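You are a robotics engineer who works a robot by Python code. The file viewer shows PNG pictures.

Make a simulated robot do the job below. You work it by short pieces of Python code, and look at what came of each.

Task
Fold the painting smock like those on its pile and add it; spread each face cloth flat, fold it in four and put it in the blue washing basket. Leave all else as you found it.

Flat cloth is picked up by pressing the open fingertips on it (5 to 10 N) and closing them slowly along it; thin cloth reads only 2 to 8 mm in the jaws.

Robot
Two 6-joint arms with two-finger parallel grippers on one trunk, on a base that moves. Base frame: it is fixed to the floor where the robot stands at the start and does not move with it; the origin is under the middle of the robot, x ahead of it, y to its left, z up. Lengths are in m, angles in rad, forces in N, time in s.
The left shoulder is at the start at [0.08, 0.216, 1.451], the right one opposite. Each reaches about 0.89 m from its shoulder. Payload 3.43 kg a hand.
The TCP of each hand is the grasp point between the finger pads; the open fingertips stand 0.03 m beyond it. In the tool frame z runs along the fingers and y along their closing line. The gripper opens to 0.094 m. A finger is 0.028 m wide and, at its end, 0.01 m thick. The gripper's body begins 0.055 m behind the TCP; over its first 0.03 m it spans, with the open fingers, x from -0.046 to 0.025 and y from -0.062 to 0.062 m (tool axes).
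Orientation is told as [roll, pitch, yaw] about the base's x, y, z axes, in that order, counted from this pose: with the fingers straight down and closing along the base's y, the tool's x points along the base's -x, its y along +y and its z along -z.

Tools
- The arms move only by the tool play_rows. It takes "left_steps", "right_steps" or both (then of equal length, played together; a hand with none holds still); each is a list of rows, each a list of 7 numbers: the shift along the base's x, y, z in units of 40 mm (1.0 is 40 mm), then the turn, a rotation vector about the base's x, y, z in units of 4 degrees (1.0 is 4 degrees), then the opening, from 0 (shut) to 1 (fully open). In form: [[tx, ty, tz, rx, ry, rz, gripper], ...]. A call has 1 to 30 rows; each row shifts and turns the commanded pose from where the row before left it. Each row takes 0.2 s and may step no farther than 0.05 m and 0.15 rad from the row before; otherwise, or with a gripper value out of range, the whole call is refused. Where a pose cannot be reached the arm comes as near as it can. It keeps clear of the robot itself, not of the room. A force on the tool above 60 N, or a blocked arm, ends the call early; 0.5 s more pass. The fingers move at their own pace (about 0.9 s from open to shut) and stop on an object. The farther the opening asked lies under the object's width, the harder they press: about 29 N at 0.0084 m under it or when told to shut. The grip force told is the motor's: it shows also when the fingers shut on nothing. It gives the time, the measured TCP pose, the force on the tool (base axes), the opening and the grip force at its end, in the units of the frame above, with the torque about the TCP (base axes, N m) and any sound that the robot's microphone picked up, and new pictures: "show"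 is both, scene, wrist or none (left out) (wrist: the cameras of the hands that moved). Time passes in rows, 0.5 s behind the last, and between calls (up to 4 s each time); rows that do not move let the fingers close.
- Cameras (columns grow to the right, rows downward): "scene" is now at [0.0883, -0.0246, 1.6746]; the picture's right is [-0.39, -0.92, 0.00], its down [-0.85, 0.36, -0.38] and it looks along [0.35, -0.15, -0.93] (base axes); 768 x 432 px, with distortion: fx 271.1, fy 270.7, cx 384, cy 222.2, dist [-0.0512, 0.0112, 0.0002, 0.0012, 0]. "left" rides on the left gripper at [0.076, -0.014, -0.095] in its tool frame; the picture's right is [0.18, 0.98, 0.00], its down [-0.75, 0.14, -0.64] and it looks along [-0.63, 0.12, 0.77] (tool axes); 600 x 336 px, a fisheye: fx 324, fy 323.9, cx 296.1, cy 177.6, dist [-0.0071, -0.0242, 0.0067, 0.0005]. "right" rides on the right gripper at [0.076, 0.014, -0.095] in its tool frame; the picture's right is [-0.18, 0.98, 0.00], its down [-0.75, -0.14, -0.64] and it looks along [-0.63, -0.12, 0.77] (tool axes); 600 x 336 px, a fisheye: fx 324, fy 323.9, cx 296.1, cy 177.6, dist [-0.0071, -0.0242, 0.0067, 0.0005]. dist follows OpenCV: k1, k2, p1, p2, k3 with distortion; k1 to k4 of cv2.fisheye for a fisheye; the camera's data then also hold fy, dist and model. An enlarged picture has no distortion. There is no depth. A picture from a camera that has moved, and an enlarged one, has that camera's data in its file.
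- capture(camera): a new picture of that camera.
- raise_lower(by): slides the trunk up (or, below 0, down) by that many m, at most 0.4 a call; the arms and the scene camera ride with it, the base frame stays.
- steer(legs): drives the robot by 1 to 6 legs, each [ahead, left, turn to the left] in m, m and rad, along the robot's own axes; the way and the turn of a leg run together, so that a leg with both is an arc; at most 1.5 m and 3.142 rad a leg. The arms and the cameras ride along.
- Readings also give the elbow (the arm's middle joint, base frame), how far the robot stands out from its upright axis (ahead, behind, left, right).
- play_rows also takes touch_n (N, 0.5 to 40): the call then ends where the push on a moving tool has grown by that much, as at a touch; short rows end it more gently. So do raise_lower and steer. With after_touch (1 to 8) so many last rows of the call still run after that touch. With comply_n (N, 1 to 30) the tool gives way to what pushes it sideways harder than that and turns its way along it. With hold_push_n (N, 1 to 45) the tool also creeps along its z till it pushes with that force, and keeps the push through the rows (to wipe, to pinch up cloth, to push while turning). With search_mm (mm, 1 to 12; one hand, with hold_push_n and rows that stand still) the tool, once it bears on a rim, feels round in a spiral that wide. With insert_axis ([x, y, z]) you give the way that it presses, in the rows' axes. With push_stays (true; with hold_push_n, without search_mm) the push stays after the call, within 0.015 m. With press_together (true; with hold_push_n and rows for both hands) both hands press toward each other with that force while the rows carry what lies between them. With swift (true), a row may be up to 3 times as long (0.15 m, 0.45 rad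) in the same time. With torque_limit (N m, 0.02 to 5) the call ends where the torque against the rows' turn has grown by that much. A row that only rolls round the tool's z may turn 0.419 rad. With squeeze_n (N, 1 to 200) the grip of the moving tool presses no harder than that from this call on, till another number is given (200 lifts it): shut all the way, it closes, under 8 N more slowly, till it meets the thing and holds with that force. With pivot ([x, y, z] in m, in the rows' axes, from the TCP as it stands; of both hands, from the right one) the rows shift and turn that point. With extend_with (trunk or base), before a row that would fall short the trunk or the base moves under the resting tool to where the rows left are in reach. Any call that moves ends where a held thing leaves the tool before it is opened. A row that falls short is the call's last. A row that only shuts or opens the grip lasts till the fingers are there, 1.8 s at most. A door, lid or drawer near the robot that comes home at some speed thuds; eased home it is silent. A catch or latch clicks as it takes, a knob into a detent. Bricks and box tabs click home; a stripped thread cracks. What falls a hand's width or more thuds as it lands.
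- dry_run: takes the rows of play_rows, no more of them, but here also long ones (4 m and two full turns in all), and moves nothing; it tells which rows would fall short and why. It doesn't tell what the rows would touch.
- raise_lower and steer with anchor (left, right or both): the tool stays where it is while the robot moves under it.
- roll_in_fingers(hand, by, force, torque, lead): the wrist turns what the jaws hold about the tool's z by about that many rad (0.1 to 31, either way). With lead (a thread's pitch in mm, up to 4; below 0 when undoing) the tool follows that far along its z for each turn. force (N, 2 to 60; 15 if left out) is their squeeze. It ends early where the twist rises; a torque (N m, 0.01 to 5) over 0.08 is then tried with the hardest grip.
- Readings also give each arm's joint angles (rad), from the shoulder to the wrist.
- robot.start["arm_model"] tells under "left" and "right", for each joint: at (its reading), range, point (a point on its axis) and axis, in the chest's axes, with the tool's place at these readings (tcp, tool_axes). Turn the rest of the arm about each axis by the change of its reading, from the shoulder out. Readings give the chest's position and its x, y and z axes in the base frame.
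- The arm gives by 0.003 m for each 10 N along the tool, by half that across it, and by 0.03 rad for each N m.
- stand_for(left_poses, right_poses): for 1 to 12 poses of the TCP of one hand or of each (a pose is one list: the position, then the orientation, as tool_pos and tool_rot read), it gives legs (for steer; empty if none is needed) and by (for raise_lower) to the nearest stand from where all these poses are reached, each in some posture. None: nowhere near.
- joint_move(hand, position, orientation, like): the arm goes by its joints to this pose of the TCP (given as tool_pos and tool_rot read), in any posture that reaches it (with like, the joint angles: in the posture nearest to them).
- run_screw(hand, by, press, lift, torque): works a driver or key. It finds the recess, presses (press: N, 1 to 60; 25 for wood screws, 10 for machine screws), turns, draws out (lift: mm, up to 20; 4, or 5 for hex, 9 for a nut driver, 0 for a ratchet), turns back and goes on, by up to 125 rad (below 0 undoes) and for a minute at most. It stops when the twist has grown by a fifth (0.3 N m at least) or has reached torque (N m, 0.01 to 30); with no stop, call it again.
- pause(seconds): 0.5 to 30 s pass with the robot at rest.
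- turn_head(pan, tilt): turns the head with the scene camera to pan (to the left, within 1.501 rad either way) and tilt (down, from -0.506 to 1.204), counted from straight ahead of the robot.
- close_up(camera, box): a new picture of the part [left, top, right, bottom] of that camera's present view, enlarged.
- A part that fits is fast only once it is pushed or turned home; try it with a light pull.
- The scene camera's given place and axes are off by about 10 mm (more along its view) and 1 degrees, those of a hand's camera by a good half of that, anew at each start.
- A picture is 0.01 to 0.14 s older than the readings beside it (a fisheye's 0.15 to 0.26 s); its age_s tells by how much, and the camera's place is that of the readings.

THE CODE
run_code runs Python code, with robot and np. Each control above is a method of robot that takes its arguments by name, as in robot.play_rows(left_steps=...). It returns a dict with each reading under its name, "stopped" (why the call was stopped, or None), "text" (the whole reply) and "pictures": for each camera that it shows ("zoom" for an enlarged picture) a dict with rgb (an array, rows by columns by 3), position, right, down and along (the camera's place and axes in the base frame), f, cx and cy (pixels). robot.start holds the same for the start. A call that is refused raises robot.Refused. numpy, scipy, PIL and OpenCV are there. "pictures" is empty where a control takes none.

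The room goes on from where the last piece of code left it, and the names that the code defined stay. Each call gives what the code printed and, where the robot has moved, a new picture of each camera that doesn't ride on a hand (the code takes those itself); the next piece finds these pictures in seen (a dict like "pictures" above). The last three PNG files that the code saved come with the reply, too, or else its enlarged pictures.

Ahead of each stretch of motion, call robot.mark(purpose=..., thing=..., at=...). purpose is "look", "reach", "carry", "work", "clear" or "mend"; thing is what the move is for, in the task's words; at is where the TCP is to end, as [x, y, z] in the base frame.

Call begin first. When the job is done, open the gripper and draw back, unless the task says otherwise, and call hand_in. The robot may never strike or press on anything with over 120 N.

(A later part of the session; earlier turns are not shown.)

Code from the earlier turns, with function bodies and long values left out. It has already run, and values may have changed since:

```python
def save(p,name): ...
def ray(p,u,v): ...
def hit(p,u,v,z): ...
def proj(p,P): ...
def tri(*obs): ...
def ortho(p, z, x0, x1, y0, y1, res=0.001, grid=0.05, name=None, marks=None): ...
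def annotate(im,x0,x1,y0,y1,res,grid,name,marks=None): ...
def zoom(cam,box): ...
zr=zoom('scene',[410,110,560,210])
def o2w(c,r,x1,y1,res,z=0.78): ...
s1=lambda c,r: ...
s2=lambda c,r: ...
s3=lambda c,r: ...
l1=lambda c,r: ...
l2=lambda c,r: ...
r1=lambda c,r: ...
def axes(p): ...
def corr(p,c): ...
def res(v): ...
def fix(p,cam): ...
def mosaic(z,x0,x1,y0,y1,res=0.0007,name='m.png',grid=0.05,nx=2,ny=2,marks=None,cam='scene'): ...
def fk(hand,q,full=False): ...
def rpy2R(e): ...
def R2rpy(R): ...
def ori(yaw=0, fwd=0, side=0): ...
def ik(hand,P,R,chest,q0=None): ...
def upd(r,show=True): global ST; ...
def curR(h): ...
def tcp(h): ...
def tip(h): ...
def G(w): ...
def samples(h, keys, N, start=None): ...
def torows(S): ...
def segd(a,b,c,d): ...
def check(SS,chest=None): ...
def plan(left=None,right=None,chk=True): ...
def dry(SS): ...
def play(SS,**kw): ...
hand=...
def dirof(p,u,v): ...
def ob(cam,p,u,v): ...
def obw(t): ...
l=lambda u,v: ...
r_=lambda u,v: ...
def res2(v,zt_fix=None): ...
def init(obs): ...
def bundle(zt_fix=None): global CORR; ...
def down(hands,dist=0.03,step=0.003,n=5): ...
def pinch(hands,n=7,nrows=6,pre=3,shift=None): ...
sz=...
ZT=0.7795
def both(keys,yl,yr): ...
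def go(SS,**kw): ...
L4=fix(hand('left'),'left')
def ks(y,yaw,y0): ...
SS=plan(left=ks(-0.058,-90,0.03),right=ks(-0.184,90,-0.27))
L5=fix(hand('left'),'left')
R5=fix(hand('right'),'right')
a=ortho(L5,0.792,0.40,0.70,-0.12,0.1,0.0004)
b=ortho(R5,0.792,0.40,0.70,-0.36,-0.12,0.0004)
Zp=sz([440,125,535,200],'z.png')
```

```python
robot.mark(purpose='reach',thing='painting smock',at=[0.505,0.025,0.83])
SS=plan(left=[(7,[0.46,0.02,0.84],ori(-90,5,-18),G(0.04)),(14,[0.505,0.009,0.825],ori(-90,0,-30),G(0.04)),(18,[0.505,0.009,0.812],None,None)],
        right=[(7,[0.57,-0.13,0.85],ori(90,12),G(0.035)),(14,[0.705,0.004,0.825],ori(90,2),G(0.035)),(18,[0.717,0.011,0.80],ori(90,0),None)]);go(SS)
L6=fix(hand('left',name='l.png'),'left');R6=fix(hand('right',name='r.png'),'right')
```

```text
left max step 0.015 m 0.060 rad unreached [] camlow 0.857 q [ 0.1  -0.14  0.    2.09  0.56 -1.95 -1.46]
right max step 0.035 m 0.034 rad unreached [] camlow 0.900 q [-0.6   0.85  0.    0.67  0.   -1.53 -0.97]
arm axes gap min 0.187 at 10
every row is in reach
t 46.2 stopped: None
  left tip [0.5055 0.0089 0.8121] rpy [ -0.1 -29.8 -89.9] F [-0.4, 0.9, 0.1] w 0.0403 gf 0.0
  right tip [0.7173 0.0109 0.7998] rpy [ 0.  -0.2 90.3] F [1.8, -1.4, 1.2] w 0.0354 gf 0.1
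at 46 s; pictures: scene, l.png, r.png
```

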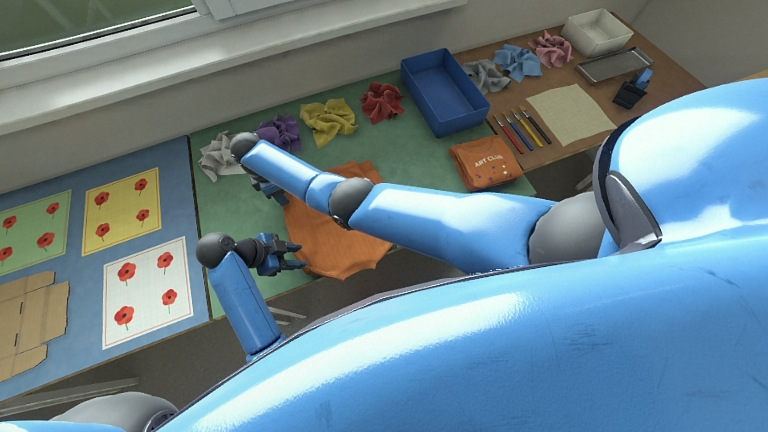

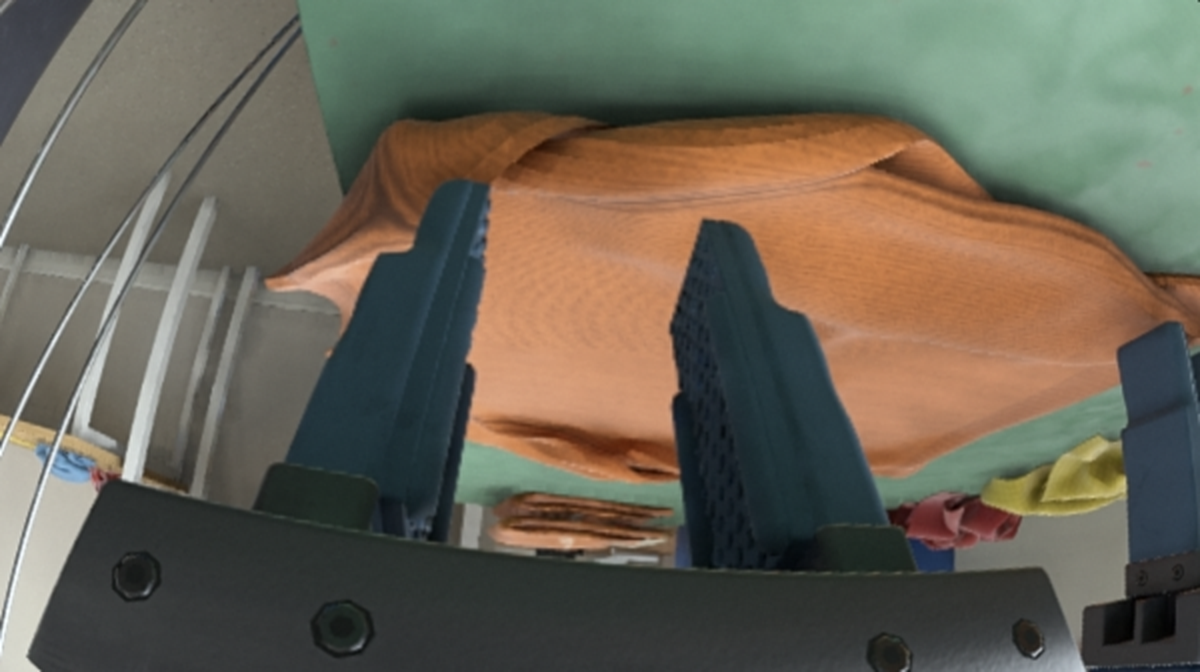

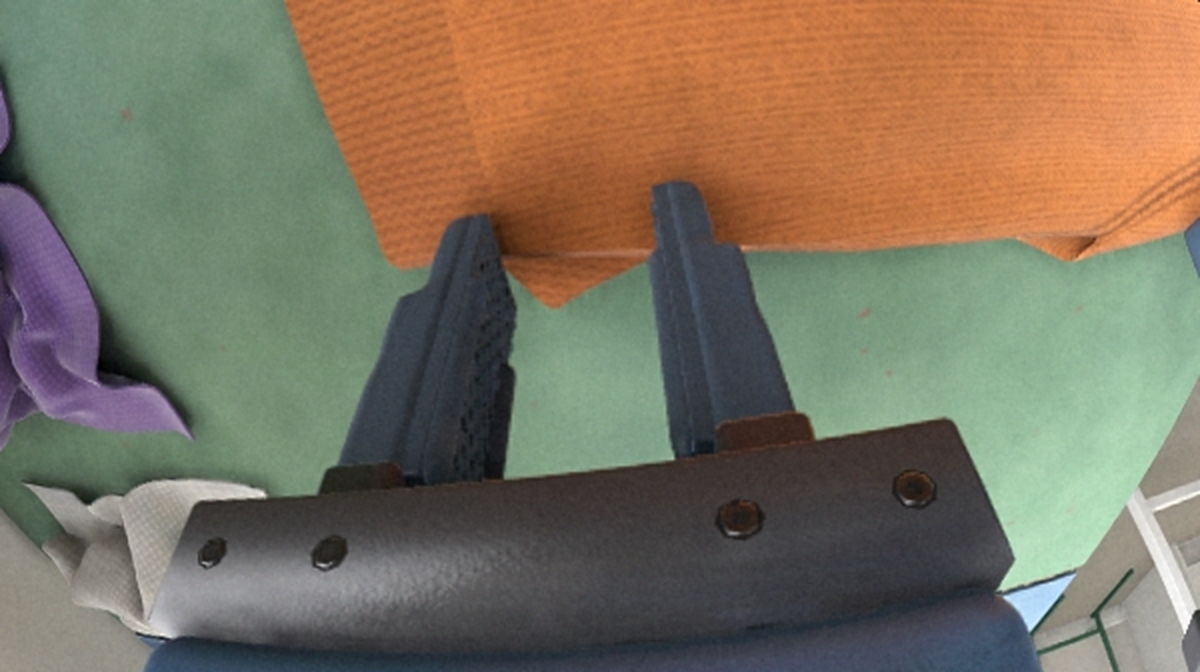

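```python
SS=plan(left=[(3,[0.505,0.010,0.797],None,None)],right=[(3,[0.717,0.011,0.789],None,None)],chk=False);play(SS)
r=pinch(['left','right'],n=7,nrows=6,pre=3,shift={'left':[0.013,0,0],'right':[-0.013,0,0]})
hand('left',name='l.png');hand('right',name='r.png');
```

```text
t 47.2 stopped: None
  left tip [0.5042 0.01   0.7975] rpy [ -0.1 -29.8 -89.9] F [-0.2, 1.8, 0.5] w 0.0403 gf 0.0
  right tip [0.7166 0.0111 0.7891] rpy [ 0.  -0.1 90.3] F [2.5, 0.2, 1.7] w 0.0354 gf 0.0
t 49.4 stopped: None
  left tip [0.5171 0.0056 0.7912] rpy [ -0.1 -29.9 -90.1] F [-3.8, -0.5, 2.5] w 0.0047 gf 23.9
  right tip [0.7039 0.0112 0.7852] rpy [-0.5 -0.2 90.3] F [4.2, 0.3, 5.4] w 0.006 gf 3.7
at 50 s; pictures: scene, l.png, r.png
```

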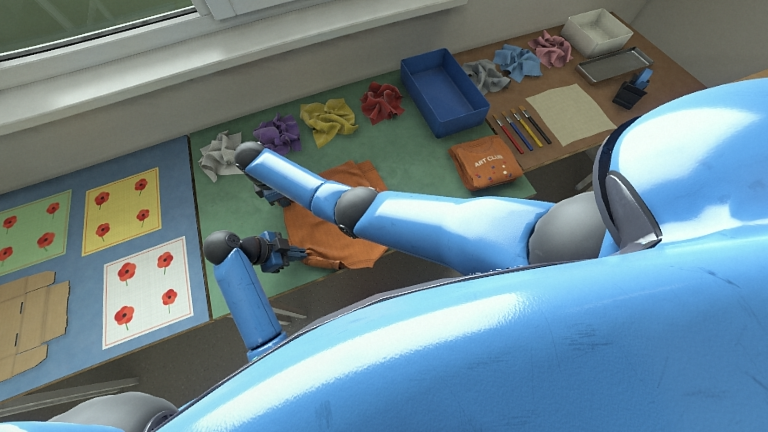

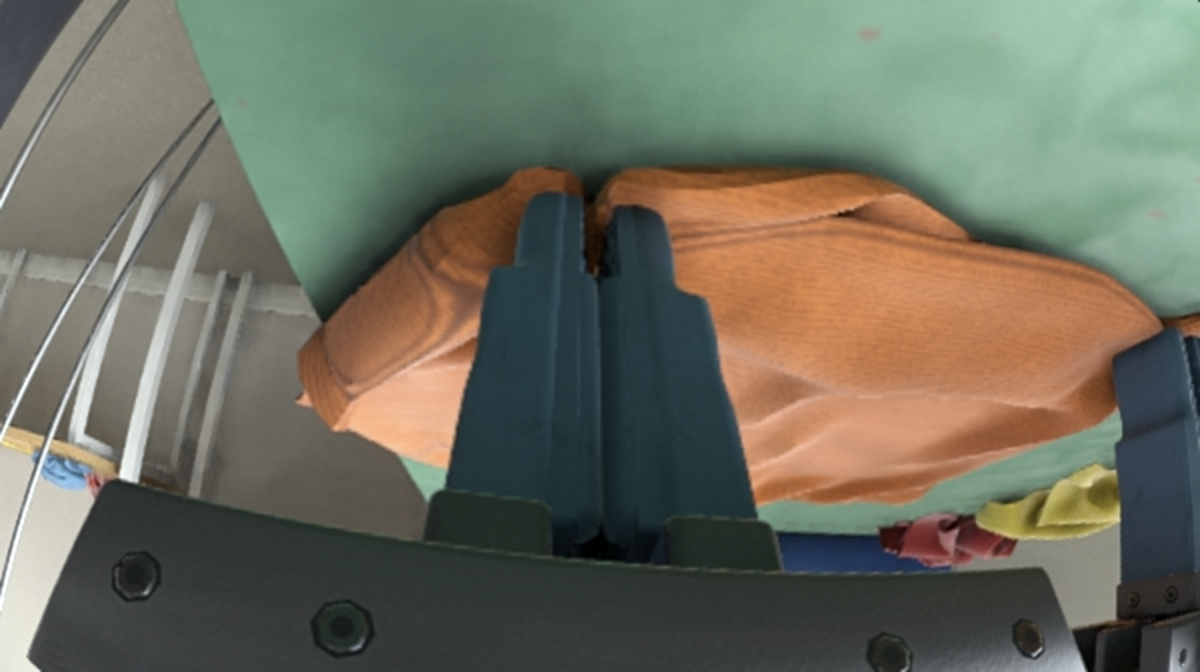

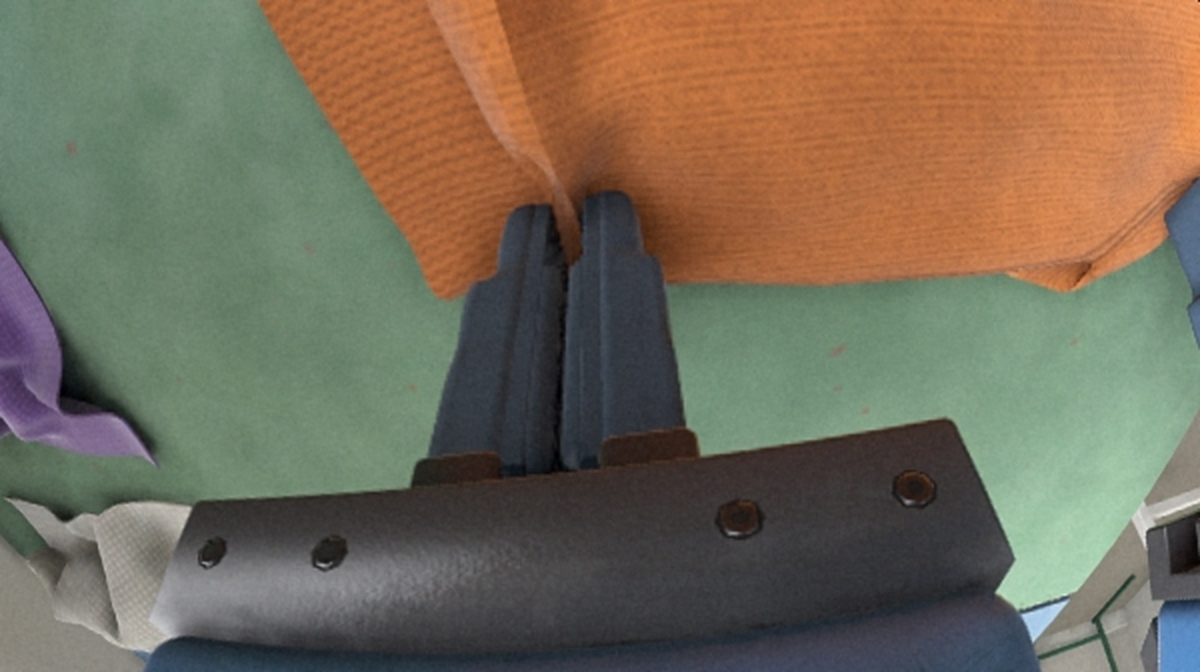

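```python
robot.mark(purpose='work',thing='painting smock',at=[0.515,-0.09,0.84])
SS=plan(left=[(1,None,None,None),(5,[0.514,-0.004,0.822],ori(-90,0,-22),None),(10,[0.512,-0.045,0.838],ori(-90,0,-2),None),(16,[0.512,-0.085,0.815],ori(-90,0,18),None)],
        right=[(1,None,None,None),(5,[0.704,0.001,0.815],ori(90,0,10),None),(10,[0.704,-0.04,0.831],ori(90,0,30),None),(16,[0.704,-0.078,0.81],ori(90,0,48),None)]);go(SS)
sz([255,140,435,300],'z.png');hand('left',name='l.png');hand('right',name='r.png');
```

```text
left max step 0.012 m 0.077 rad unreached [(7, 5), (8, 10), (9, 16), (10, 21), (11, 25), (12, 28), (13, 31), (14, 34), (15, 35), (16, 35)] camlow 0.837 q [-0.7   0.07  0.    1.89 -0.29 -2.   -1.01]
right max step 0.012 m 0.076 rad unreached [] camlow 0.812 q [-0.17  0.42  0.    1.23  0.83 -1.5  -1.4 ]
arm axes gap min 0.152 at 16
left hand would fall short: row 8, 9, 10, 12, 15 (row 8: joint 5 at its end (1 is at the shoulder); short by 0.013 m and 0.087 rad; the last pose is in reach with the trunk moved by 0.1 m; with extend_with the robot looks for a place from which the rows are in reach)
Traceback (most recent call last):
  File "code26", line 4, in <module>
    right=[(1,None,None,None),(5,[0.704,0.001,0.815],ori(90,0,10),None),(10,[0.704,-0.04,0.831],ori(90,0,30),None),(16,[0.704,-0.078,0.81],ori(90,0,48),None)]);go(SS)
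                                                                                                                                                                ~~^^^^
  File "code20", line 6, in go
    raise RuntimeError('not in reach')
RuntimeError: not in reach
at 50 s; pictures: scene
```

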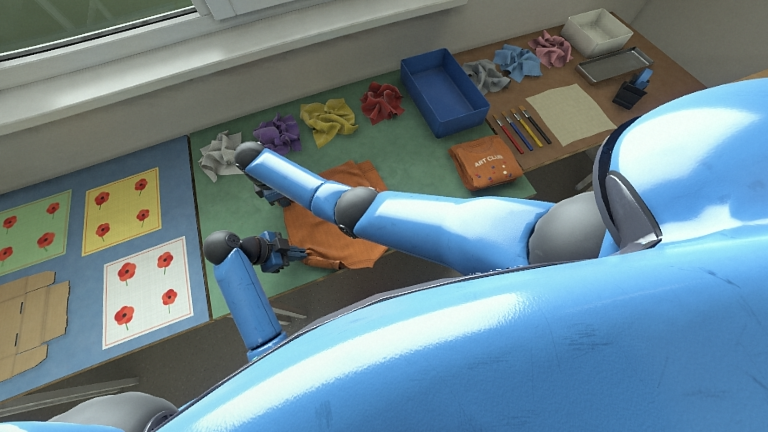

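```python
SS=plan(left=[(1,None,None,None),(5,[0.514,-0.004,0.822],ori(-90,4,-22),None),(10,[0.512,-0.045,0.838],ori(-90,14,-2),None),(16,[0.512,-0.085,0.815],ori(-90,18,16),None)],
        right=[(1,None,None,None),(5,[0.704,0.001,0.815],ori(90,0,10),None),(10,[0.704,-0.04,0.831],ori(90,0,30),None),(16,[0.704,-0.078,0.81],ori(90,0,46),None)]);go(SS)
sz([255,140,435,300],'z.png');hand('left',name='l.png');hand('right',name='r.png');
```

```text
left max step 0.013 m 0.088 rad unreached [] camlow 0.837 q [-0.82 -0.01  0.    2.01 -0.45 -1.94 -0.93]
right max step 0.012 m 0.077 rad unreached [] camlow 0.817 q [-0.18  0.42  0.    1.24  0.79 -1.51 -1.38]
arm axes gap min 0.151 at 16
every row is in reach
t 53.4 stopped: None
  left tip [ 0.5125 -0.0854  0.8131] rpy [ 18.6  15.5 -87.5] F [-0.9, 1.0, 1.3] w 0.0044 gf 23.7
  right tip [ 0.7034 -0.078   0.8076] rpy [  0.4 -46.1  89.8] F [1.1, 1.2, 1.9] w 0.0039 gf 28.4
at 53 s; pictures: scene, z.png, l.png, r.png
```

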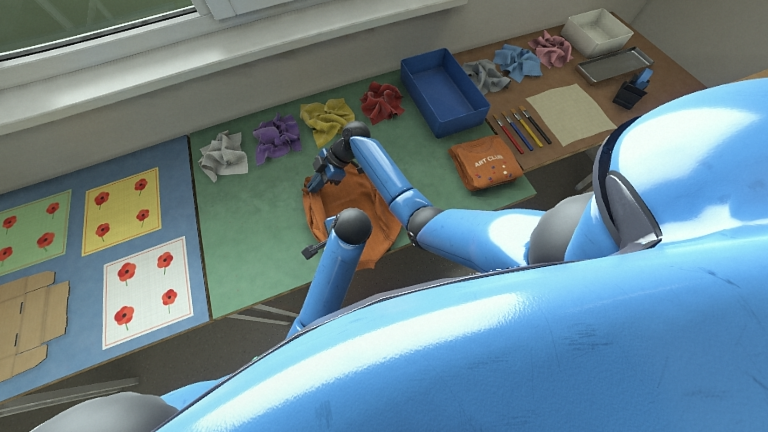

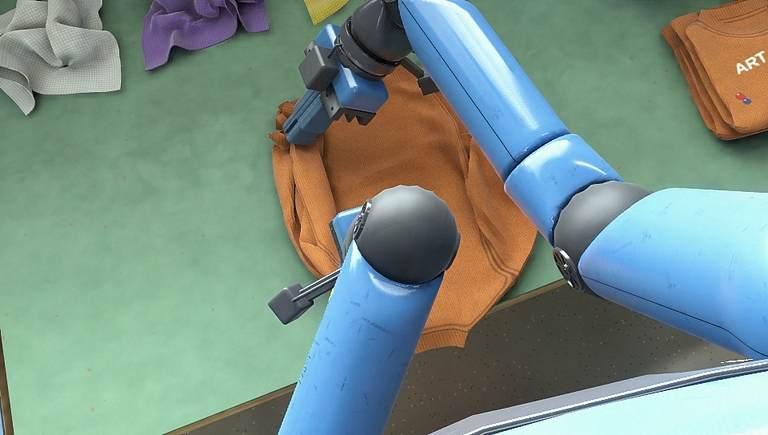

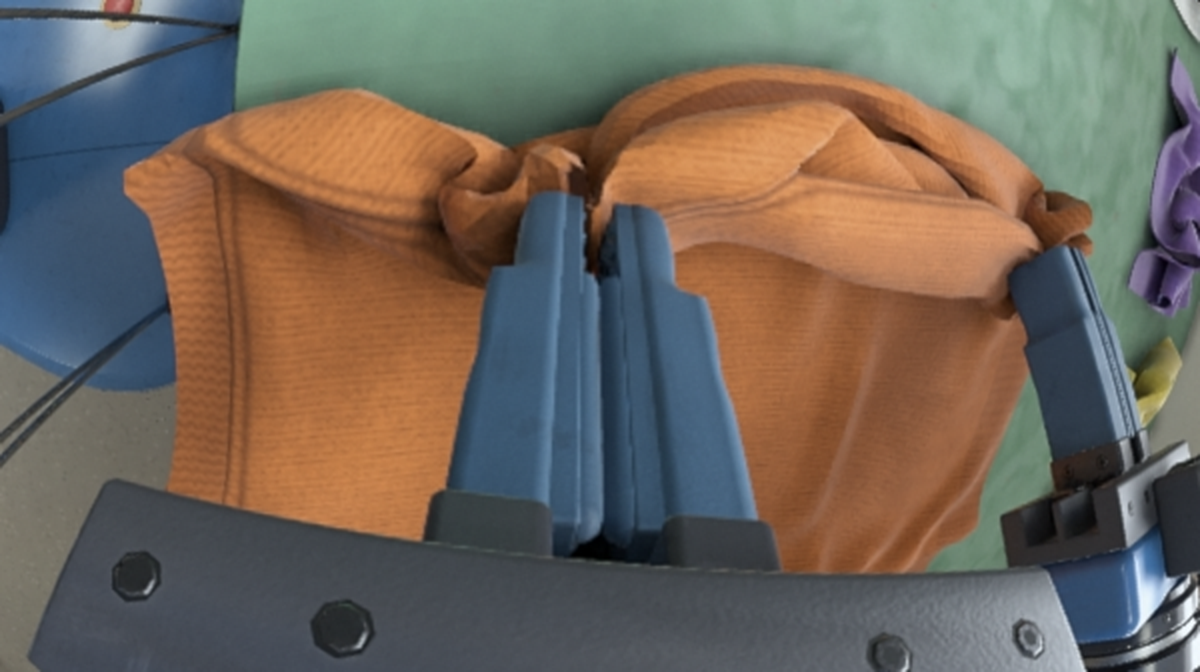

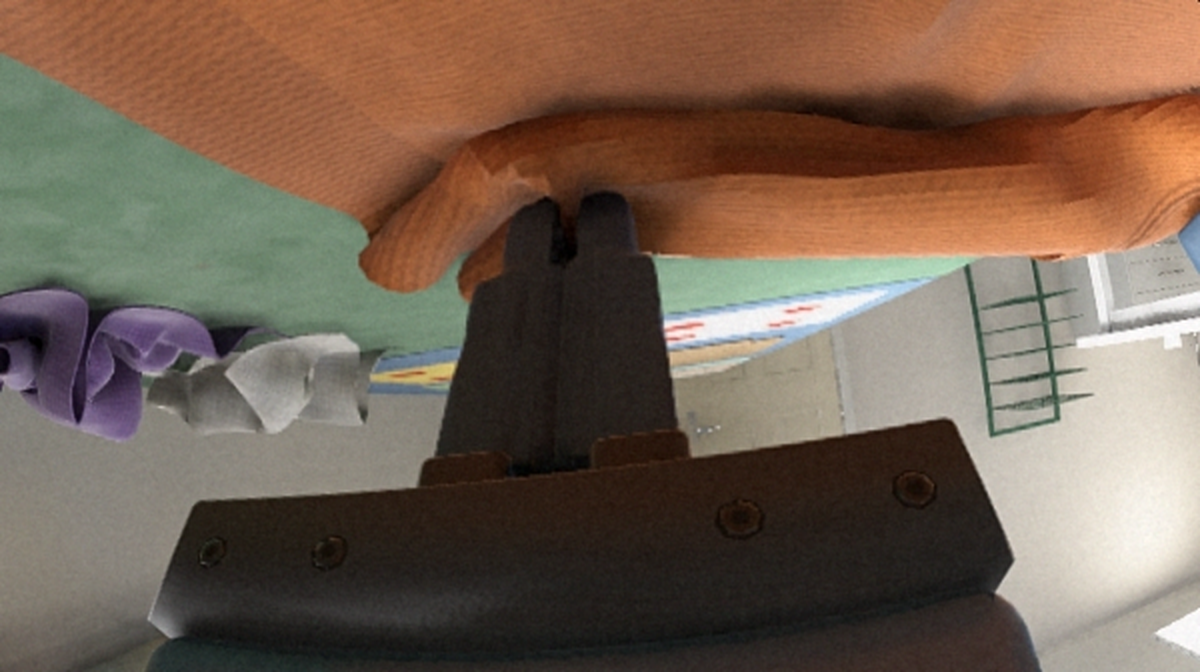

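```python
Z=sz([290,160,380,260],'z.png');L7=fix(hand('left'),'left')
ortho(Z,0.792,0.38,0.80,-0.3,0.05,0.0005,0.02,'os.png',marks=[tip('left'),tip('right')])
ortho(L7,0.792,0.38,0.80,-0.3,0.05,0.0005,0.02,'ol.png',marks=[tip('left'),tip('right')])
```

```text
at 53 s; pictures: z.png, os.png, ol.png
```

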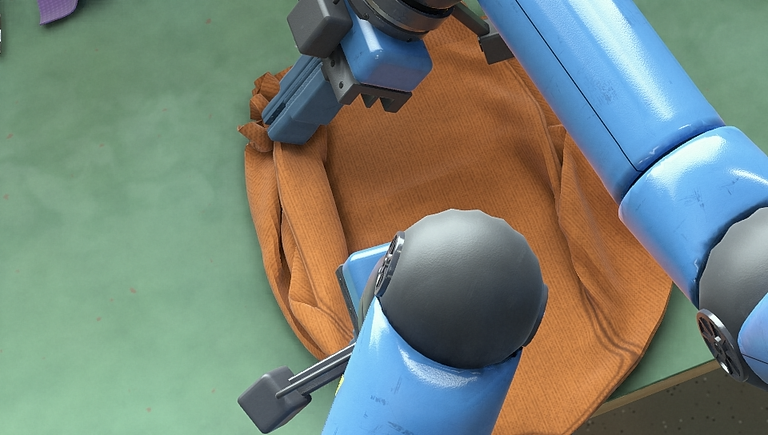

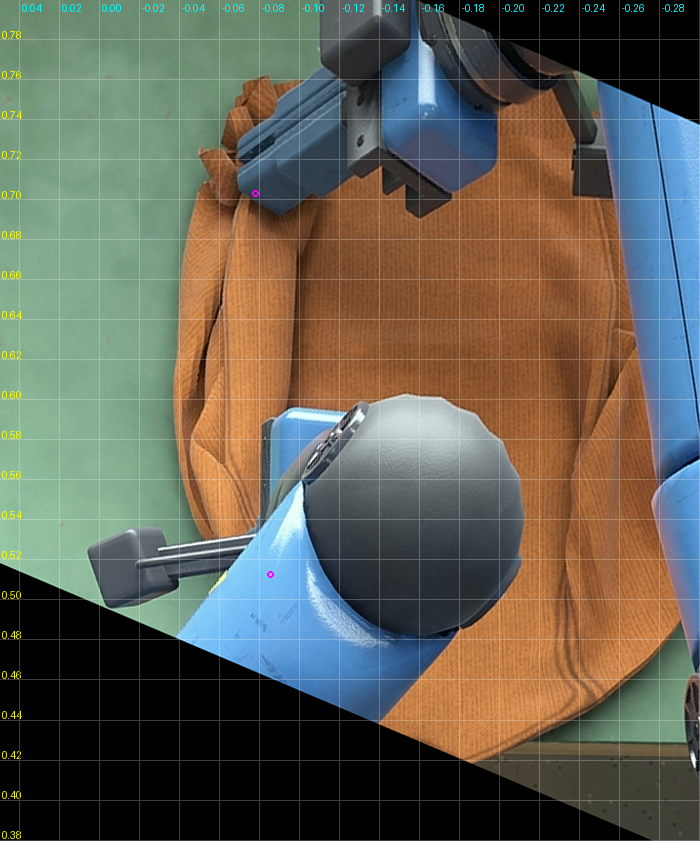

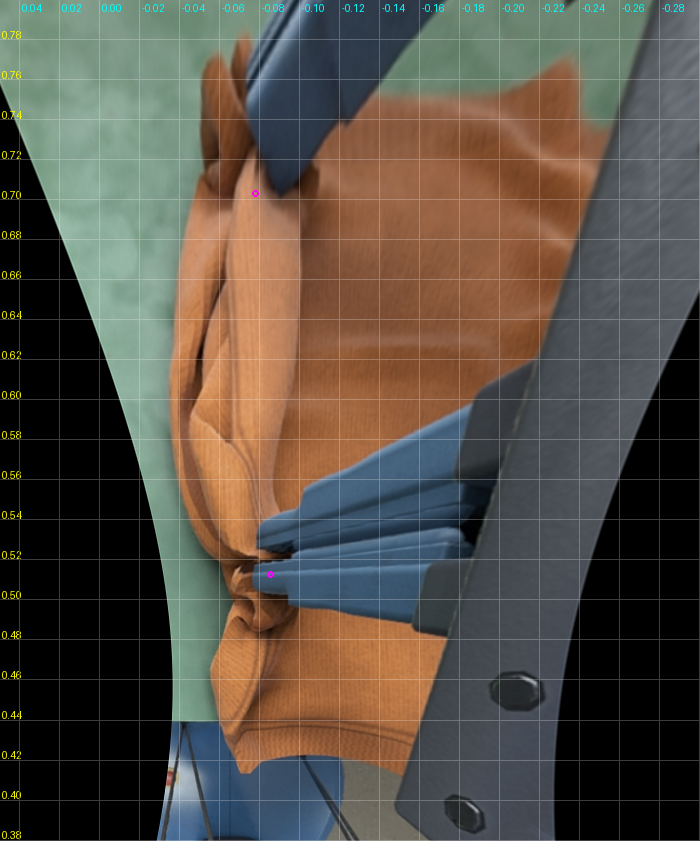

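```python
robot.mark(purpose='mend',thing='painting smock',at=[0.50,0.04,0.89])
SS=plan(left=[(3,[0.506,-0.08,0.812],None,G(0.03)),(4,None,None,None),(8,[0.495,-0.07,0.85],ori(-90,22,5),None),(14,[0.50,0.05,0.86],ori(-90,18,-15),None)],
        right=[(3,[0.709,-0.078,0.807],None,G(0.03)),(4,None,None,None),(9,[0.70,-0.115,0.84],ori(90,3,38),None),(14,[0.68,-0.15,0.86],ori(90,10,25),None)]);go(SS)
Z=sz([285,150,385,290],'z.png');L8=fix(hand('left',name='l.png'),'left');R8=fix(hand('right',name='r.png'),'right')
```

```text
left max step 0.031 m 0.078 rad unreached [] camlow 0.921 q [ 0.06 -0.3   0.    2.43  0.28 -1.81 -1.52]
right max step 0.013 m 0.067 rad unreached [] camlow 0.814 q [-0.2   0.29  0.    1.75  0.4  -1.75 -1.24]
arm axes gap min 0.151 at 0
every row is in reach
t 56.8 stopped: None
  left tip [0.5001 0.0496 0.8598] rpy [ 18.6 -14.5 -92.4] F [-0.3, -0.8, 1.9] w 0.0304 gf 0.1
  right tip [ 0.6797 -0.1505  0.8598] rpy [-10.5 -24.8  92.4] F [1.3, 1.5, 2.3] w 0.0299 gf 0.0
at 57 s; pictures: scene, z.png, l.png, r.png
```

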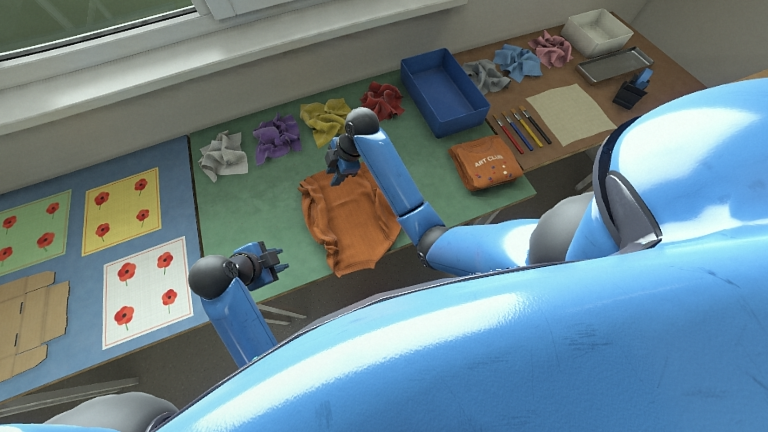

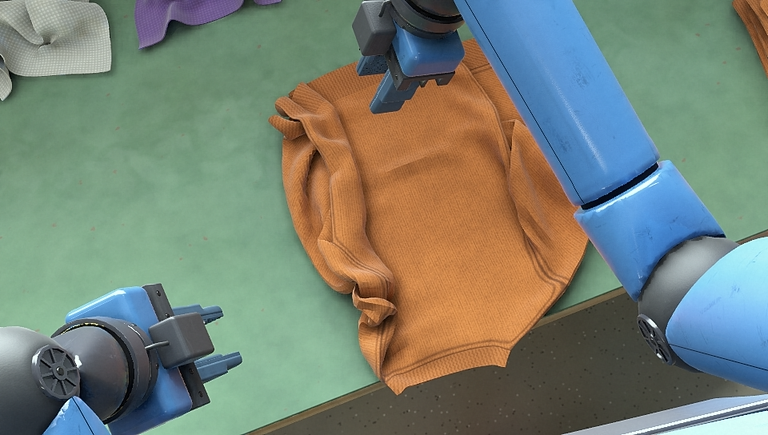

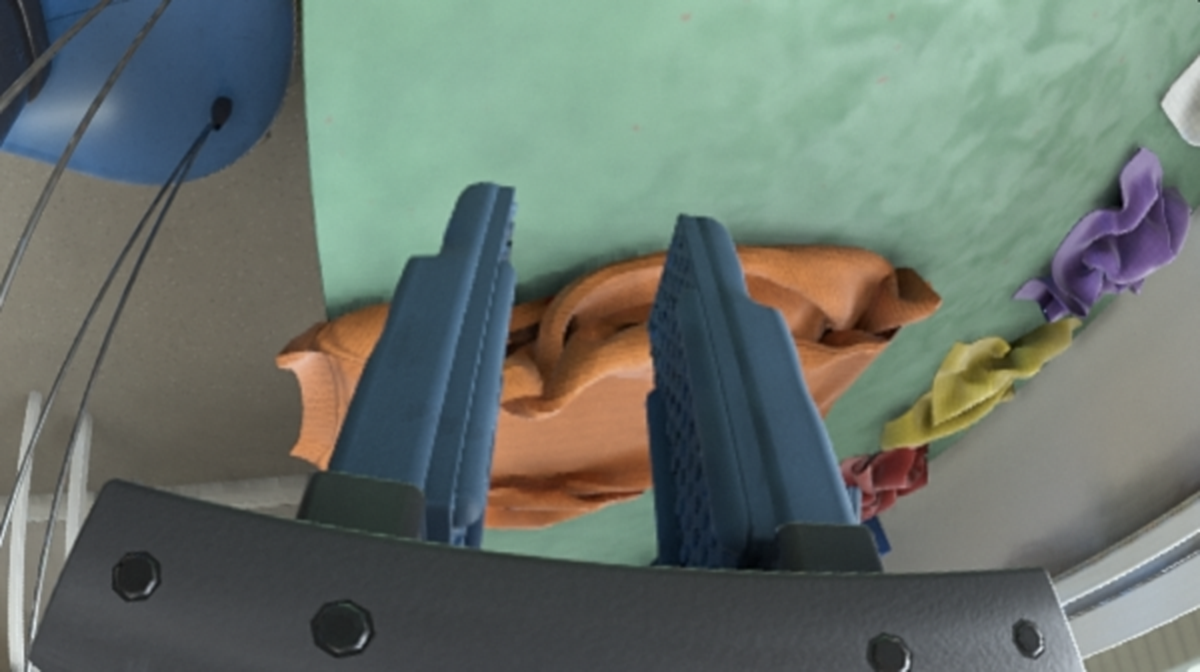

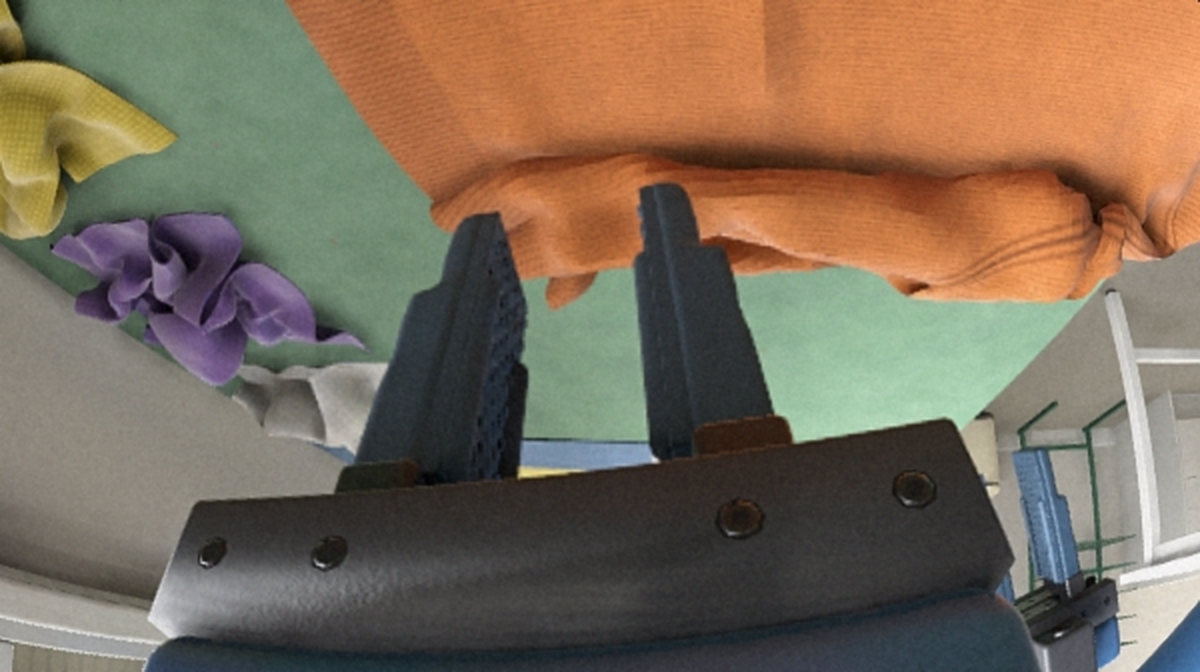

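```python
print('cuff tip',tri((Z,269,119),(L8,940/2,300/2),(R8,553/2,308/2)))
Zd=sz([292,168,332,208],'z.png'); Ze=sz([370,100,490,200],'z2.png','left')
ortho(Z,0.792,0.38,0.80,-0.33,0.02,0.0004,0.02,'os.png')
```

```text
cuff tip (array([ 0.7186, -0.041 ,  0.8157]), [0.0033, 0.003, 0.0011])
at 57 s; pictures: z.png, z2.png, os.png
```

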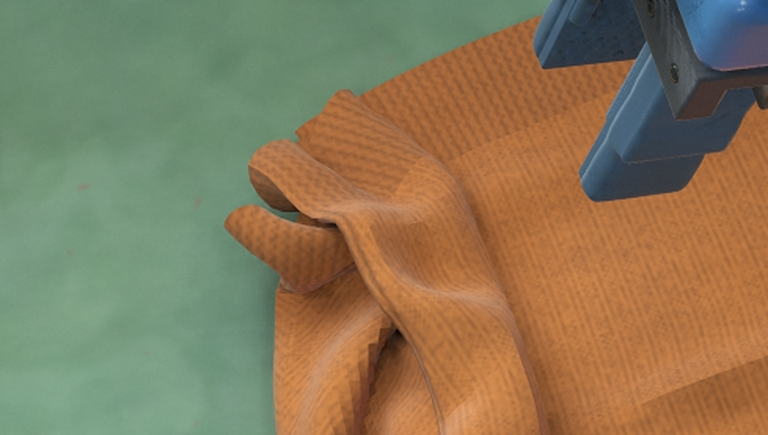

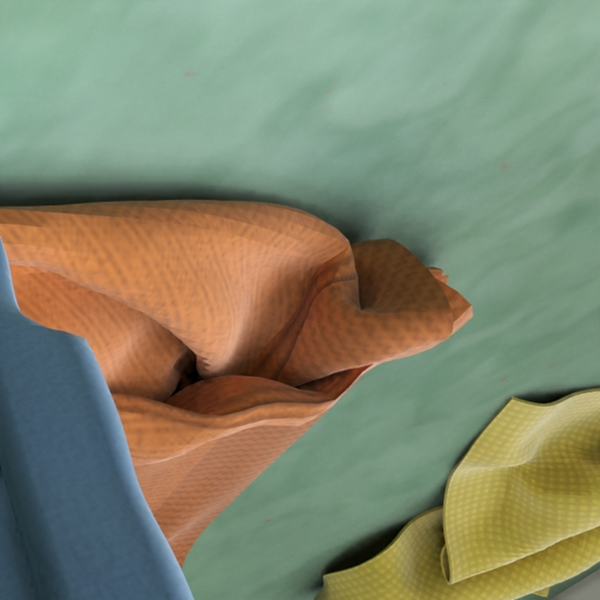

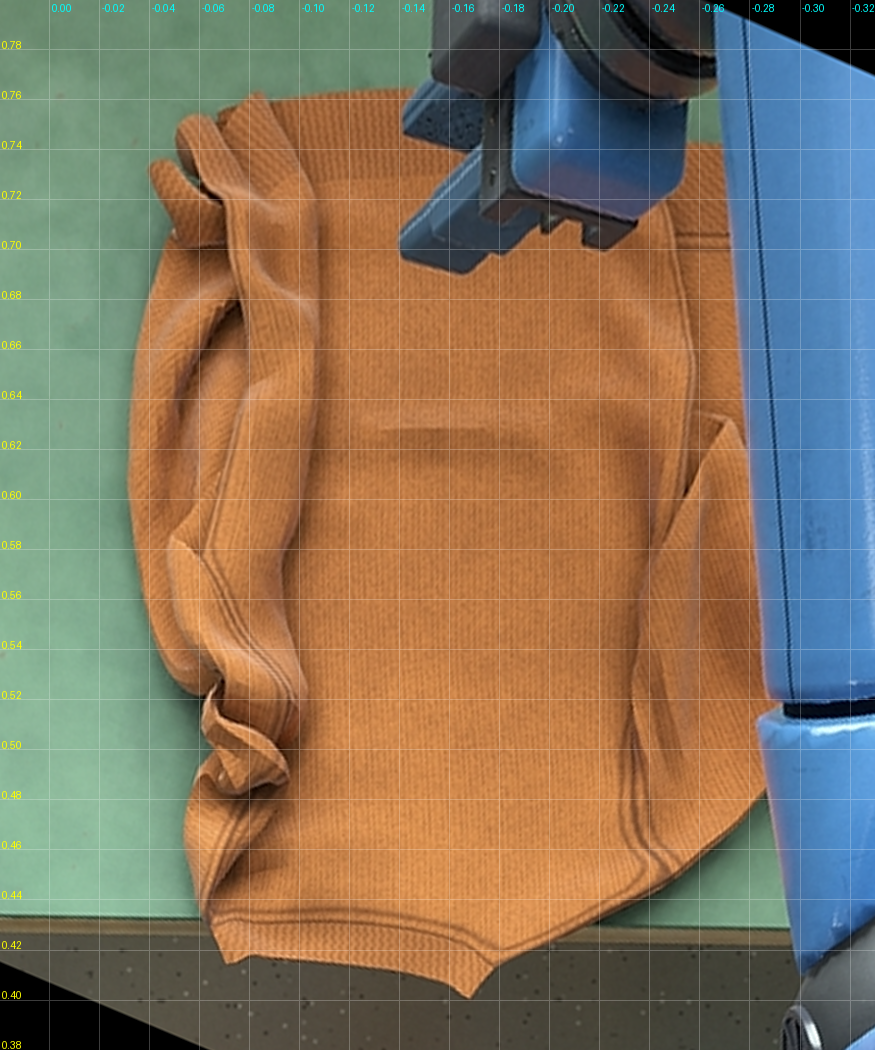

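```python
robot.mark(purpose='mend',thing='painting smock',at=[0.712,-0.028,0.823])
SS=plan(left=[(8,[0.68,0.01,0.85],ori(-90,4,-36),G(0.036)),(12,[0.711,-0.02,0.828],ori(-90,0,-40),None),(16,[0.712,-0.046,0.801],None,None)],
        right=[(8,[0.712,-0.255,0.835],ori(90,2,4),G(0.035)),(13,[0.72,-0.272,0.80],ori(90),None),(16,[0.72,-0.272,0.79],None,None)]);go(SS)
hand('left',name='l.png');hand('right',name='r.png');
```

```text
left max step 0.033 m 0.076 rad unreached [] camlow 0.823 q [ 0.02  0.42  0.    1.27  0.7  -1.67 -1.51]
right max step 0.018 m 0.068 rad unreached [] camlow 0.890 q [-0.12  0.46  0.    1.33  0.   -1.8  -1.45]
arm axes gap min 0.281 at 16
every row is in reach
t 60.4 stopped: None
  left tip [ 0.7118 -0.0458  0.8007] rpy [ -0.3 -39.9 -89.7] F [-1.1, 1.6, 0.1] w 0.0364 gf 0.0
  right tip [ 0.7208 -0.272   0.7907] rpy [-0.1  0.1 89.8] F [3.7, 0.3, 0.1] w 0.0359 gf 0.1
at 60 s; pictures: scene, l.png, r.png
```

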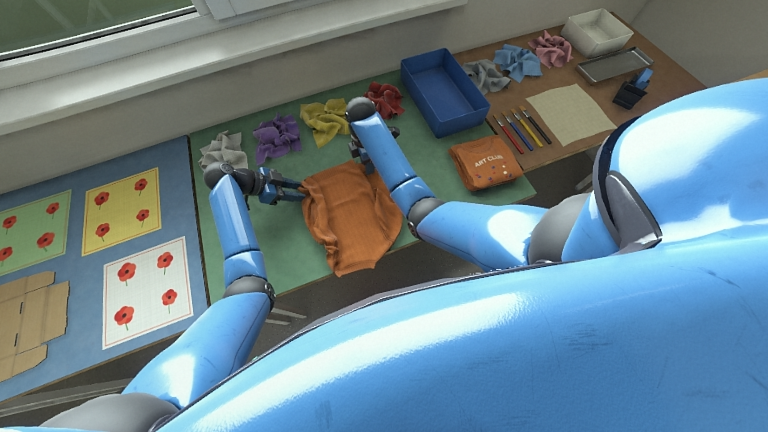

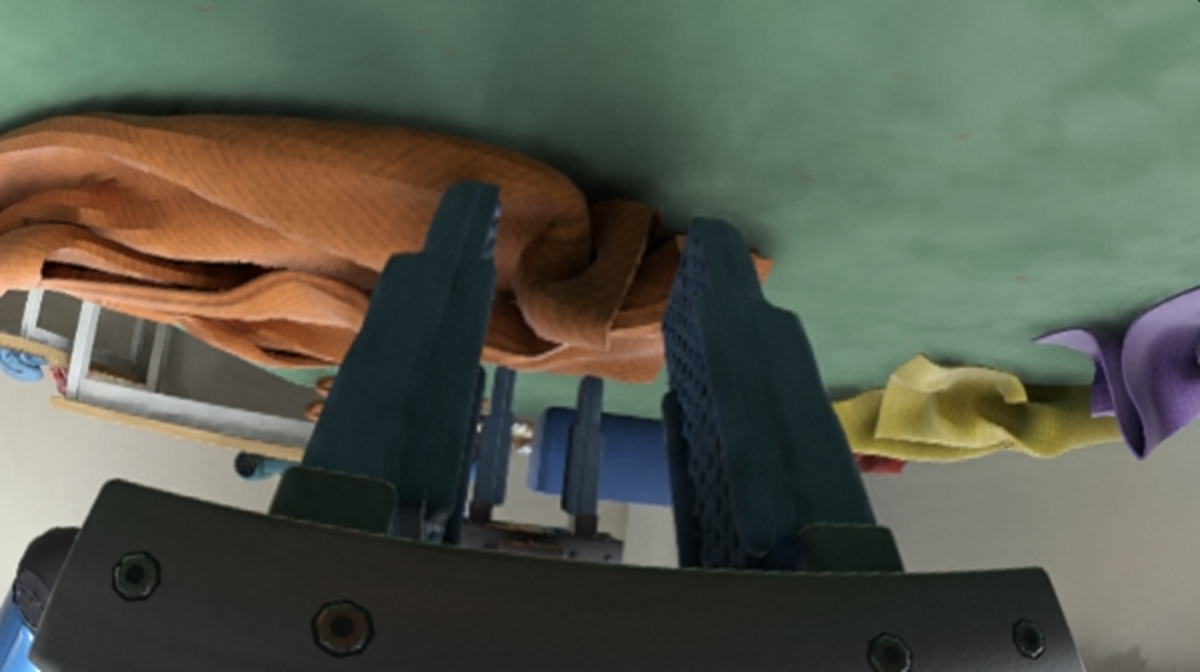

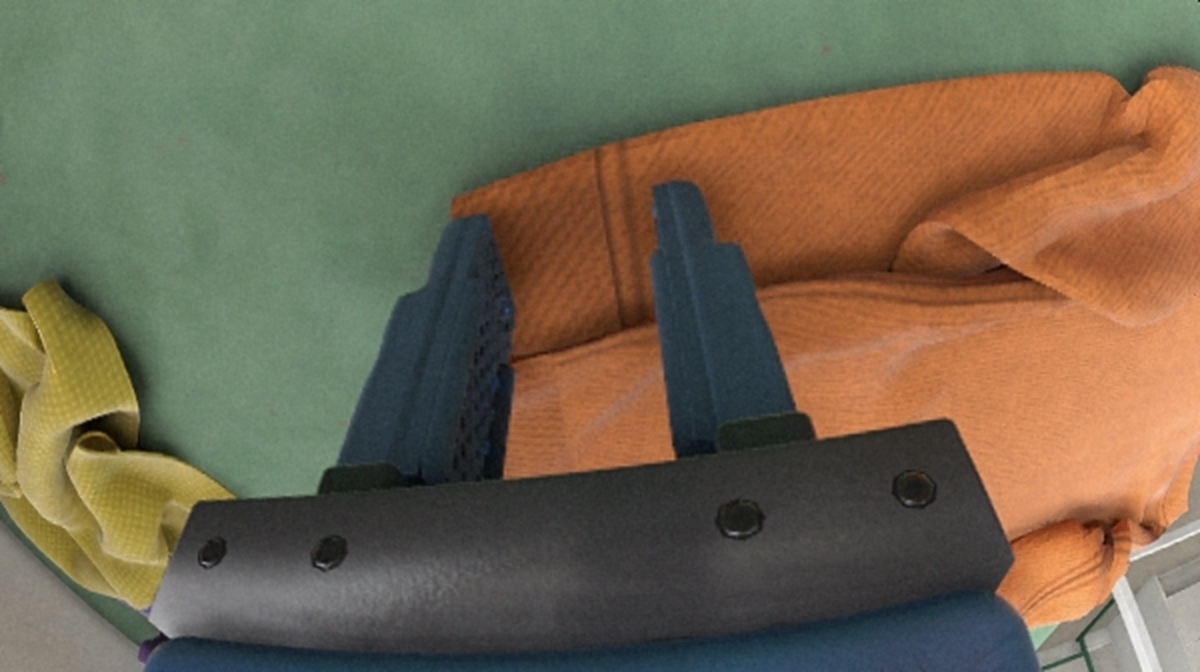

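```python
SS=plan(left=[(1,[0.712,-0.049,0.799],None,G(0.03)),(5,None,None,0.0)],right=[(4,[0.715,-0.27,0.785],None,None),(5,None,None,None)],chk=False);play(SS)
r=pinch(['right'],n=7,nrows=6,pre=3)
hand('left',name='l.png');hand('right',name='r.png');
```

```text
t 62.2 stopped: None
  left tip [ 0.7127 -0.0489  0.7993] rpy [ -0.4 -39.9 -89.6] F [-2.2, 3.2, 2.2] w 0.0029 gf 21.9
  right tip [ 0.7149 -0.2705  0.7844] rpy [-0.1  0.1 89.8] F [2.2, 1.4, 1.4] w 0.0348 gf 0.1
t 70.4 stopped: None
  left tip [ 0.7121 -0.0486  0.7997] rpy [ -0.4 -39.9 -89.6] F [-2.2, 3.3, 2.4] w 0.0029 gf 21.7
  right tip [ 0.7152 -0.2697  0.7829] rpy [-0.1  0.  89.8] F [0.6, 2.1, 7.1] w 0.0068 gf 3.8
at 70 s; pictures: scene, l.png, r.png
```

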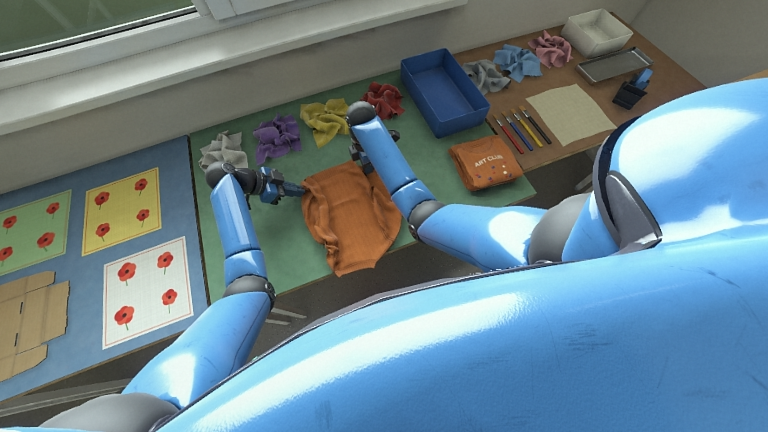

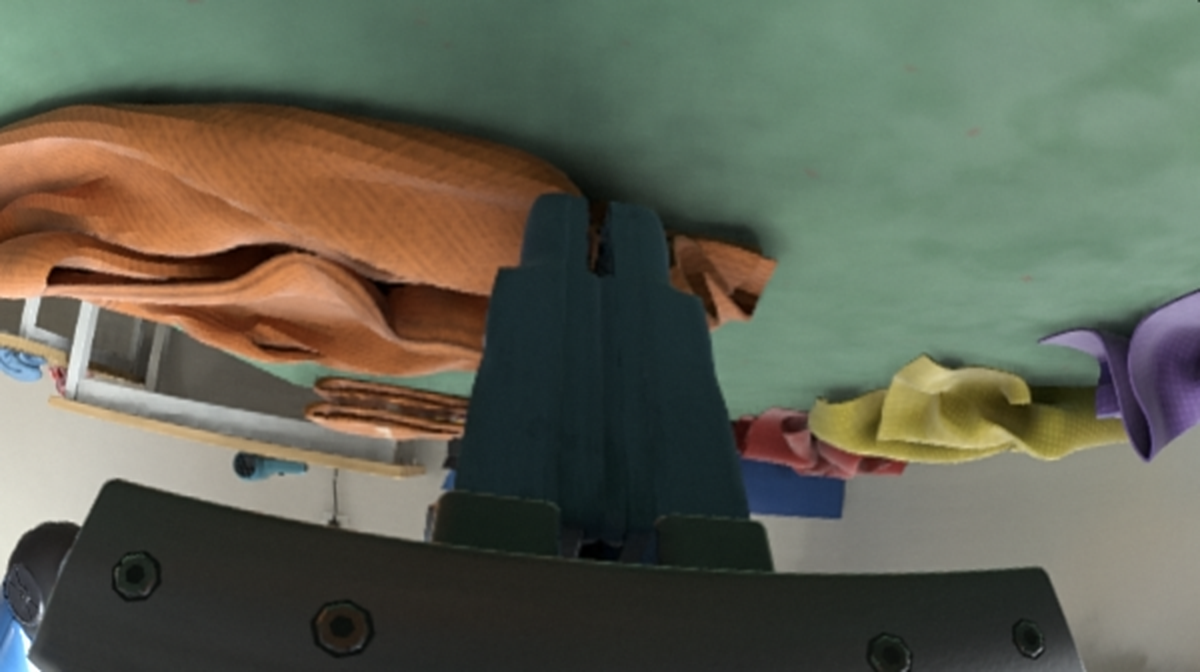

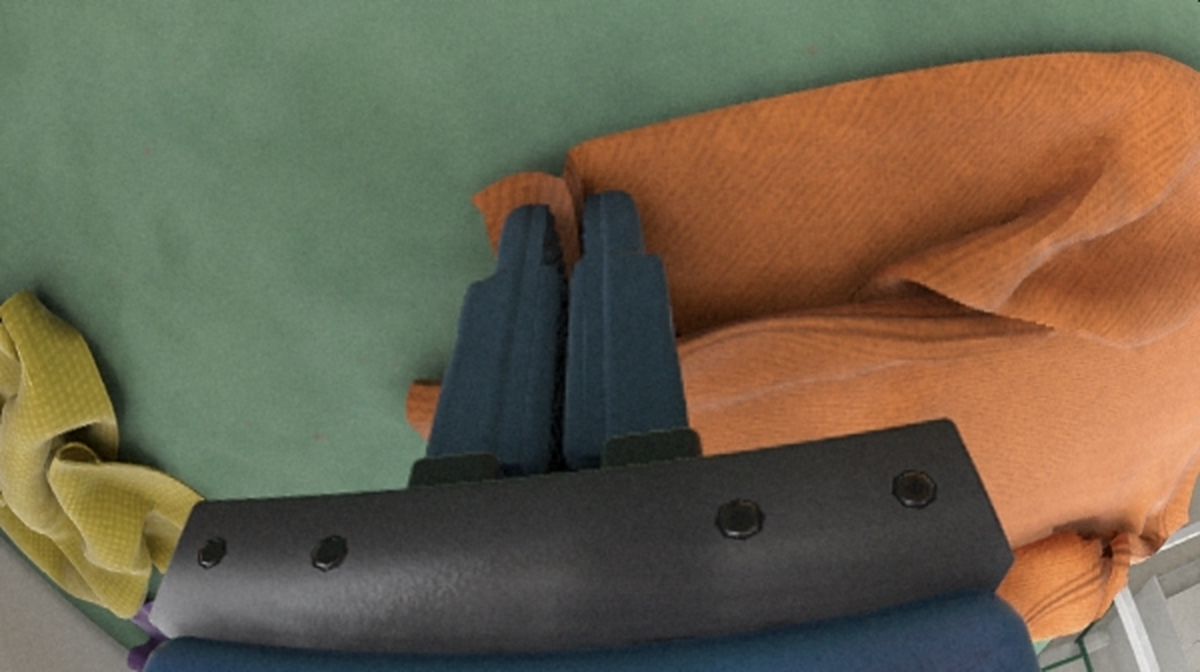

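```python
robot.mark(purpose='mend',thing='painting smock',at=[0.65,0.22,0.85])
SS=plan(left=[(5,[0.71,0.0,0.835],ori(-85,0,-36),None),(13,[0.685,0.13,0.86],ori(-62,5,-22),None),(21,[0.65,0.215,0.82],ori(-42,0,-10),None)],
        right=[(2,[0.715,-0.271,0.79],None,None),(8,[0.705,-0.33,0.815],ori(75,0,0),None),(21,[0.645,-0.452,0.803],ori(40,0,0),None)]);go(SS)
Z=sz([225,130,465,300],'z.png');hand('left',name='l.png');hand('right',name='r.png');
```

```text
left max step 0.018 m 0.070 rad unreached [(15, 3), (16, 4), (17, 4), (18, 3), (19, 2)] camlow 0.822 q [ 0.35  0.35  0.    1.6   0.18 -2.   -1.01]
right max step 0.014 m 0.063 rad unreached [] camlow 0.883 q [ 0.26  0.29  0.    1.64 -0.   -1.93 -0.96]
arm axes gap min 0.276 at 0
every row is in reach
t 75.1 stopped: None
  left tip [0.6504 0.2149 0.8197] rpy [ -7.3  -6.7 -41.5] F [3.4, -0.7, -0.7] w 0.0026 gf 21.9
  right tip [ 0.6443 -0.4524  0.7999] rpy [ 0.2  0.3 40.1] F [1.8, 2.1, 3.5] w 0.0039 gf 28.8
at 75 s; pictures: scene, z.png, l.png, r.png
```

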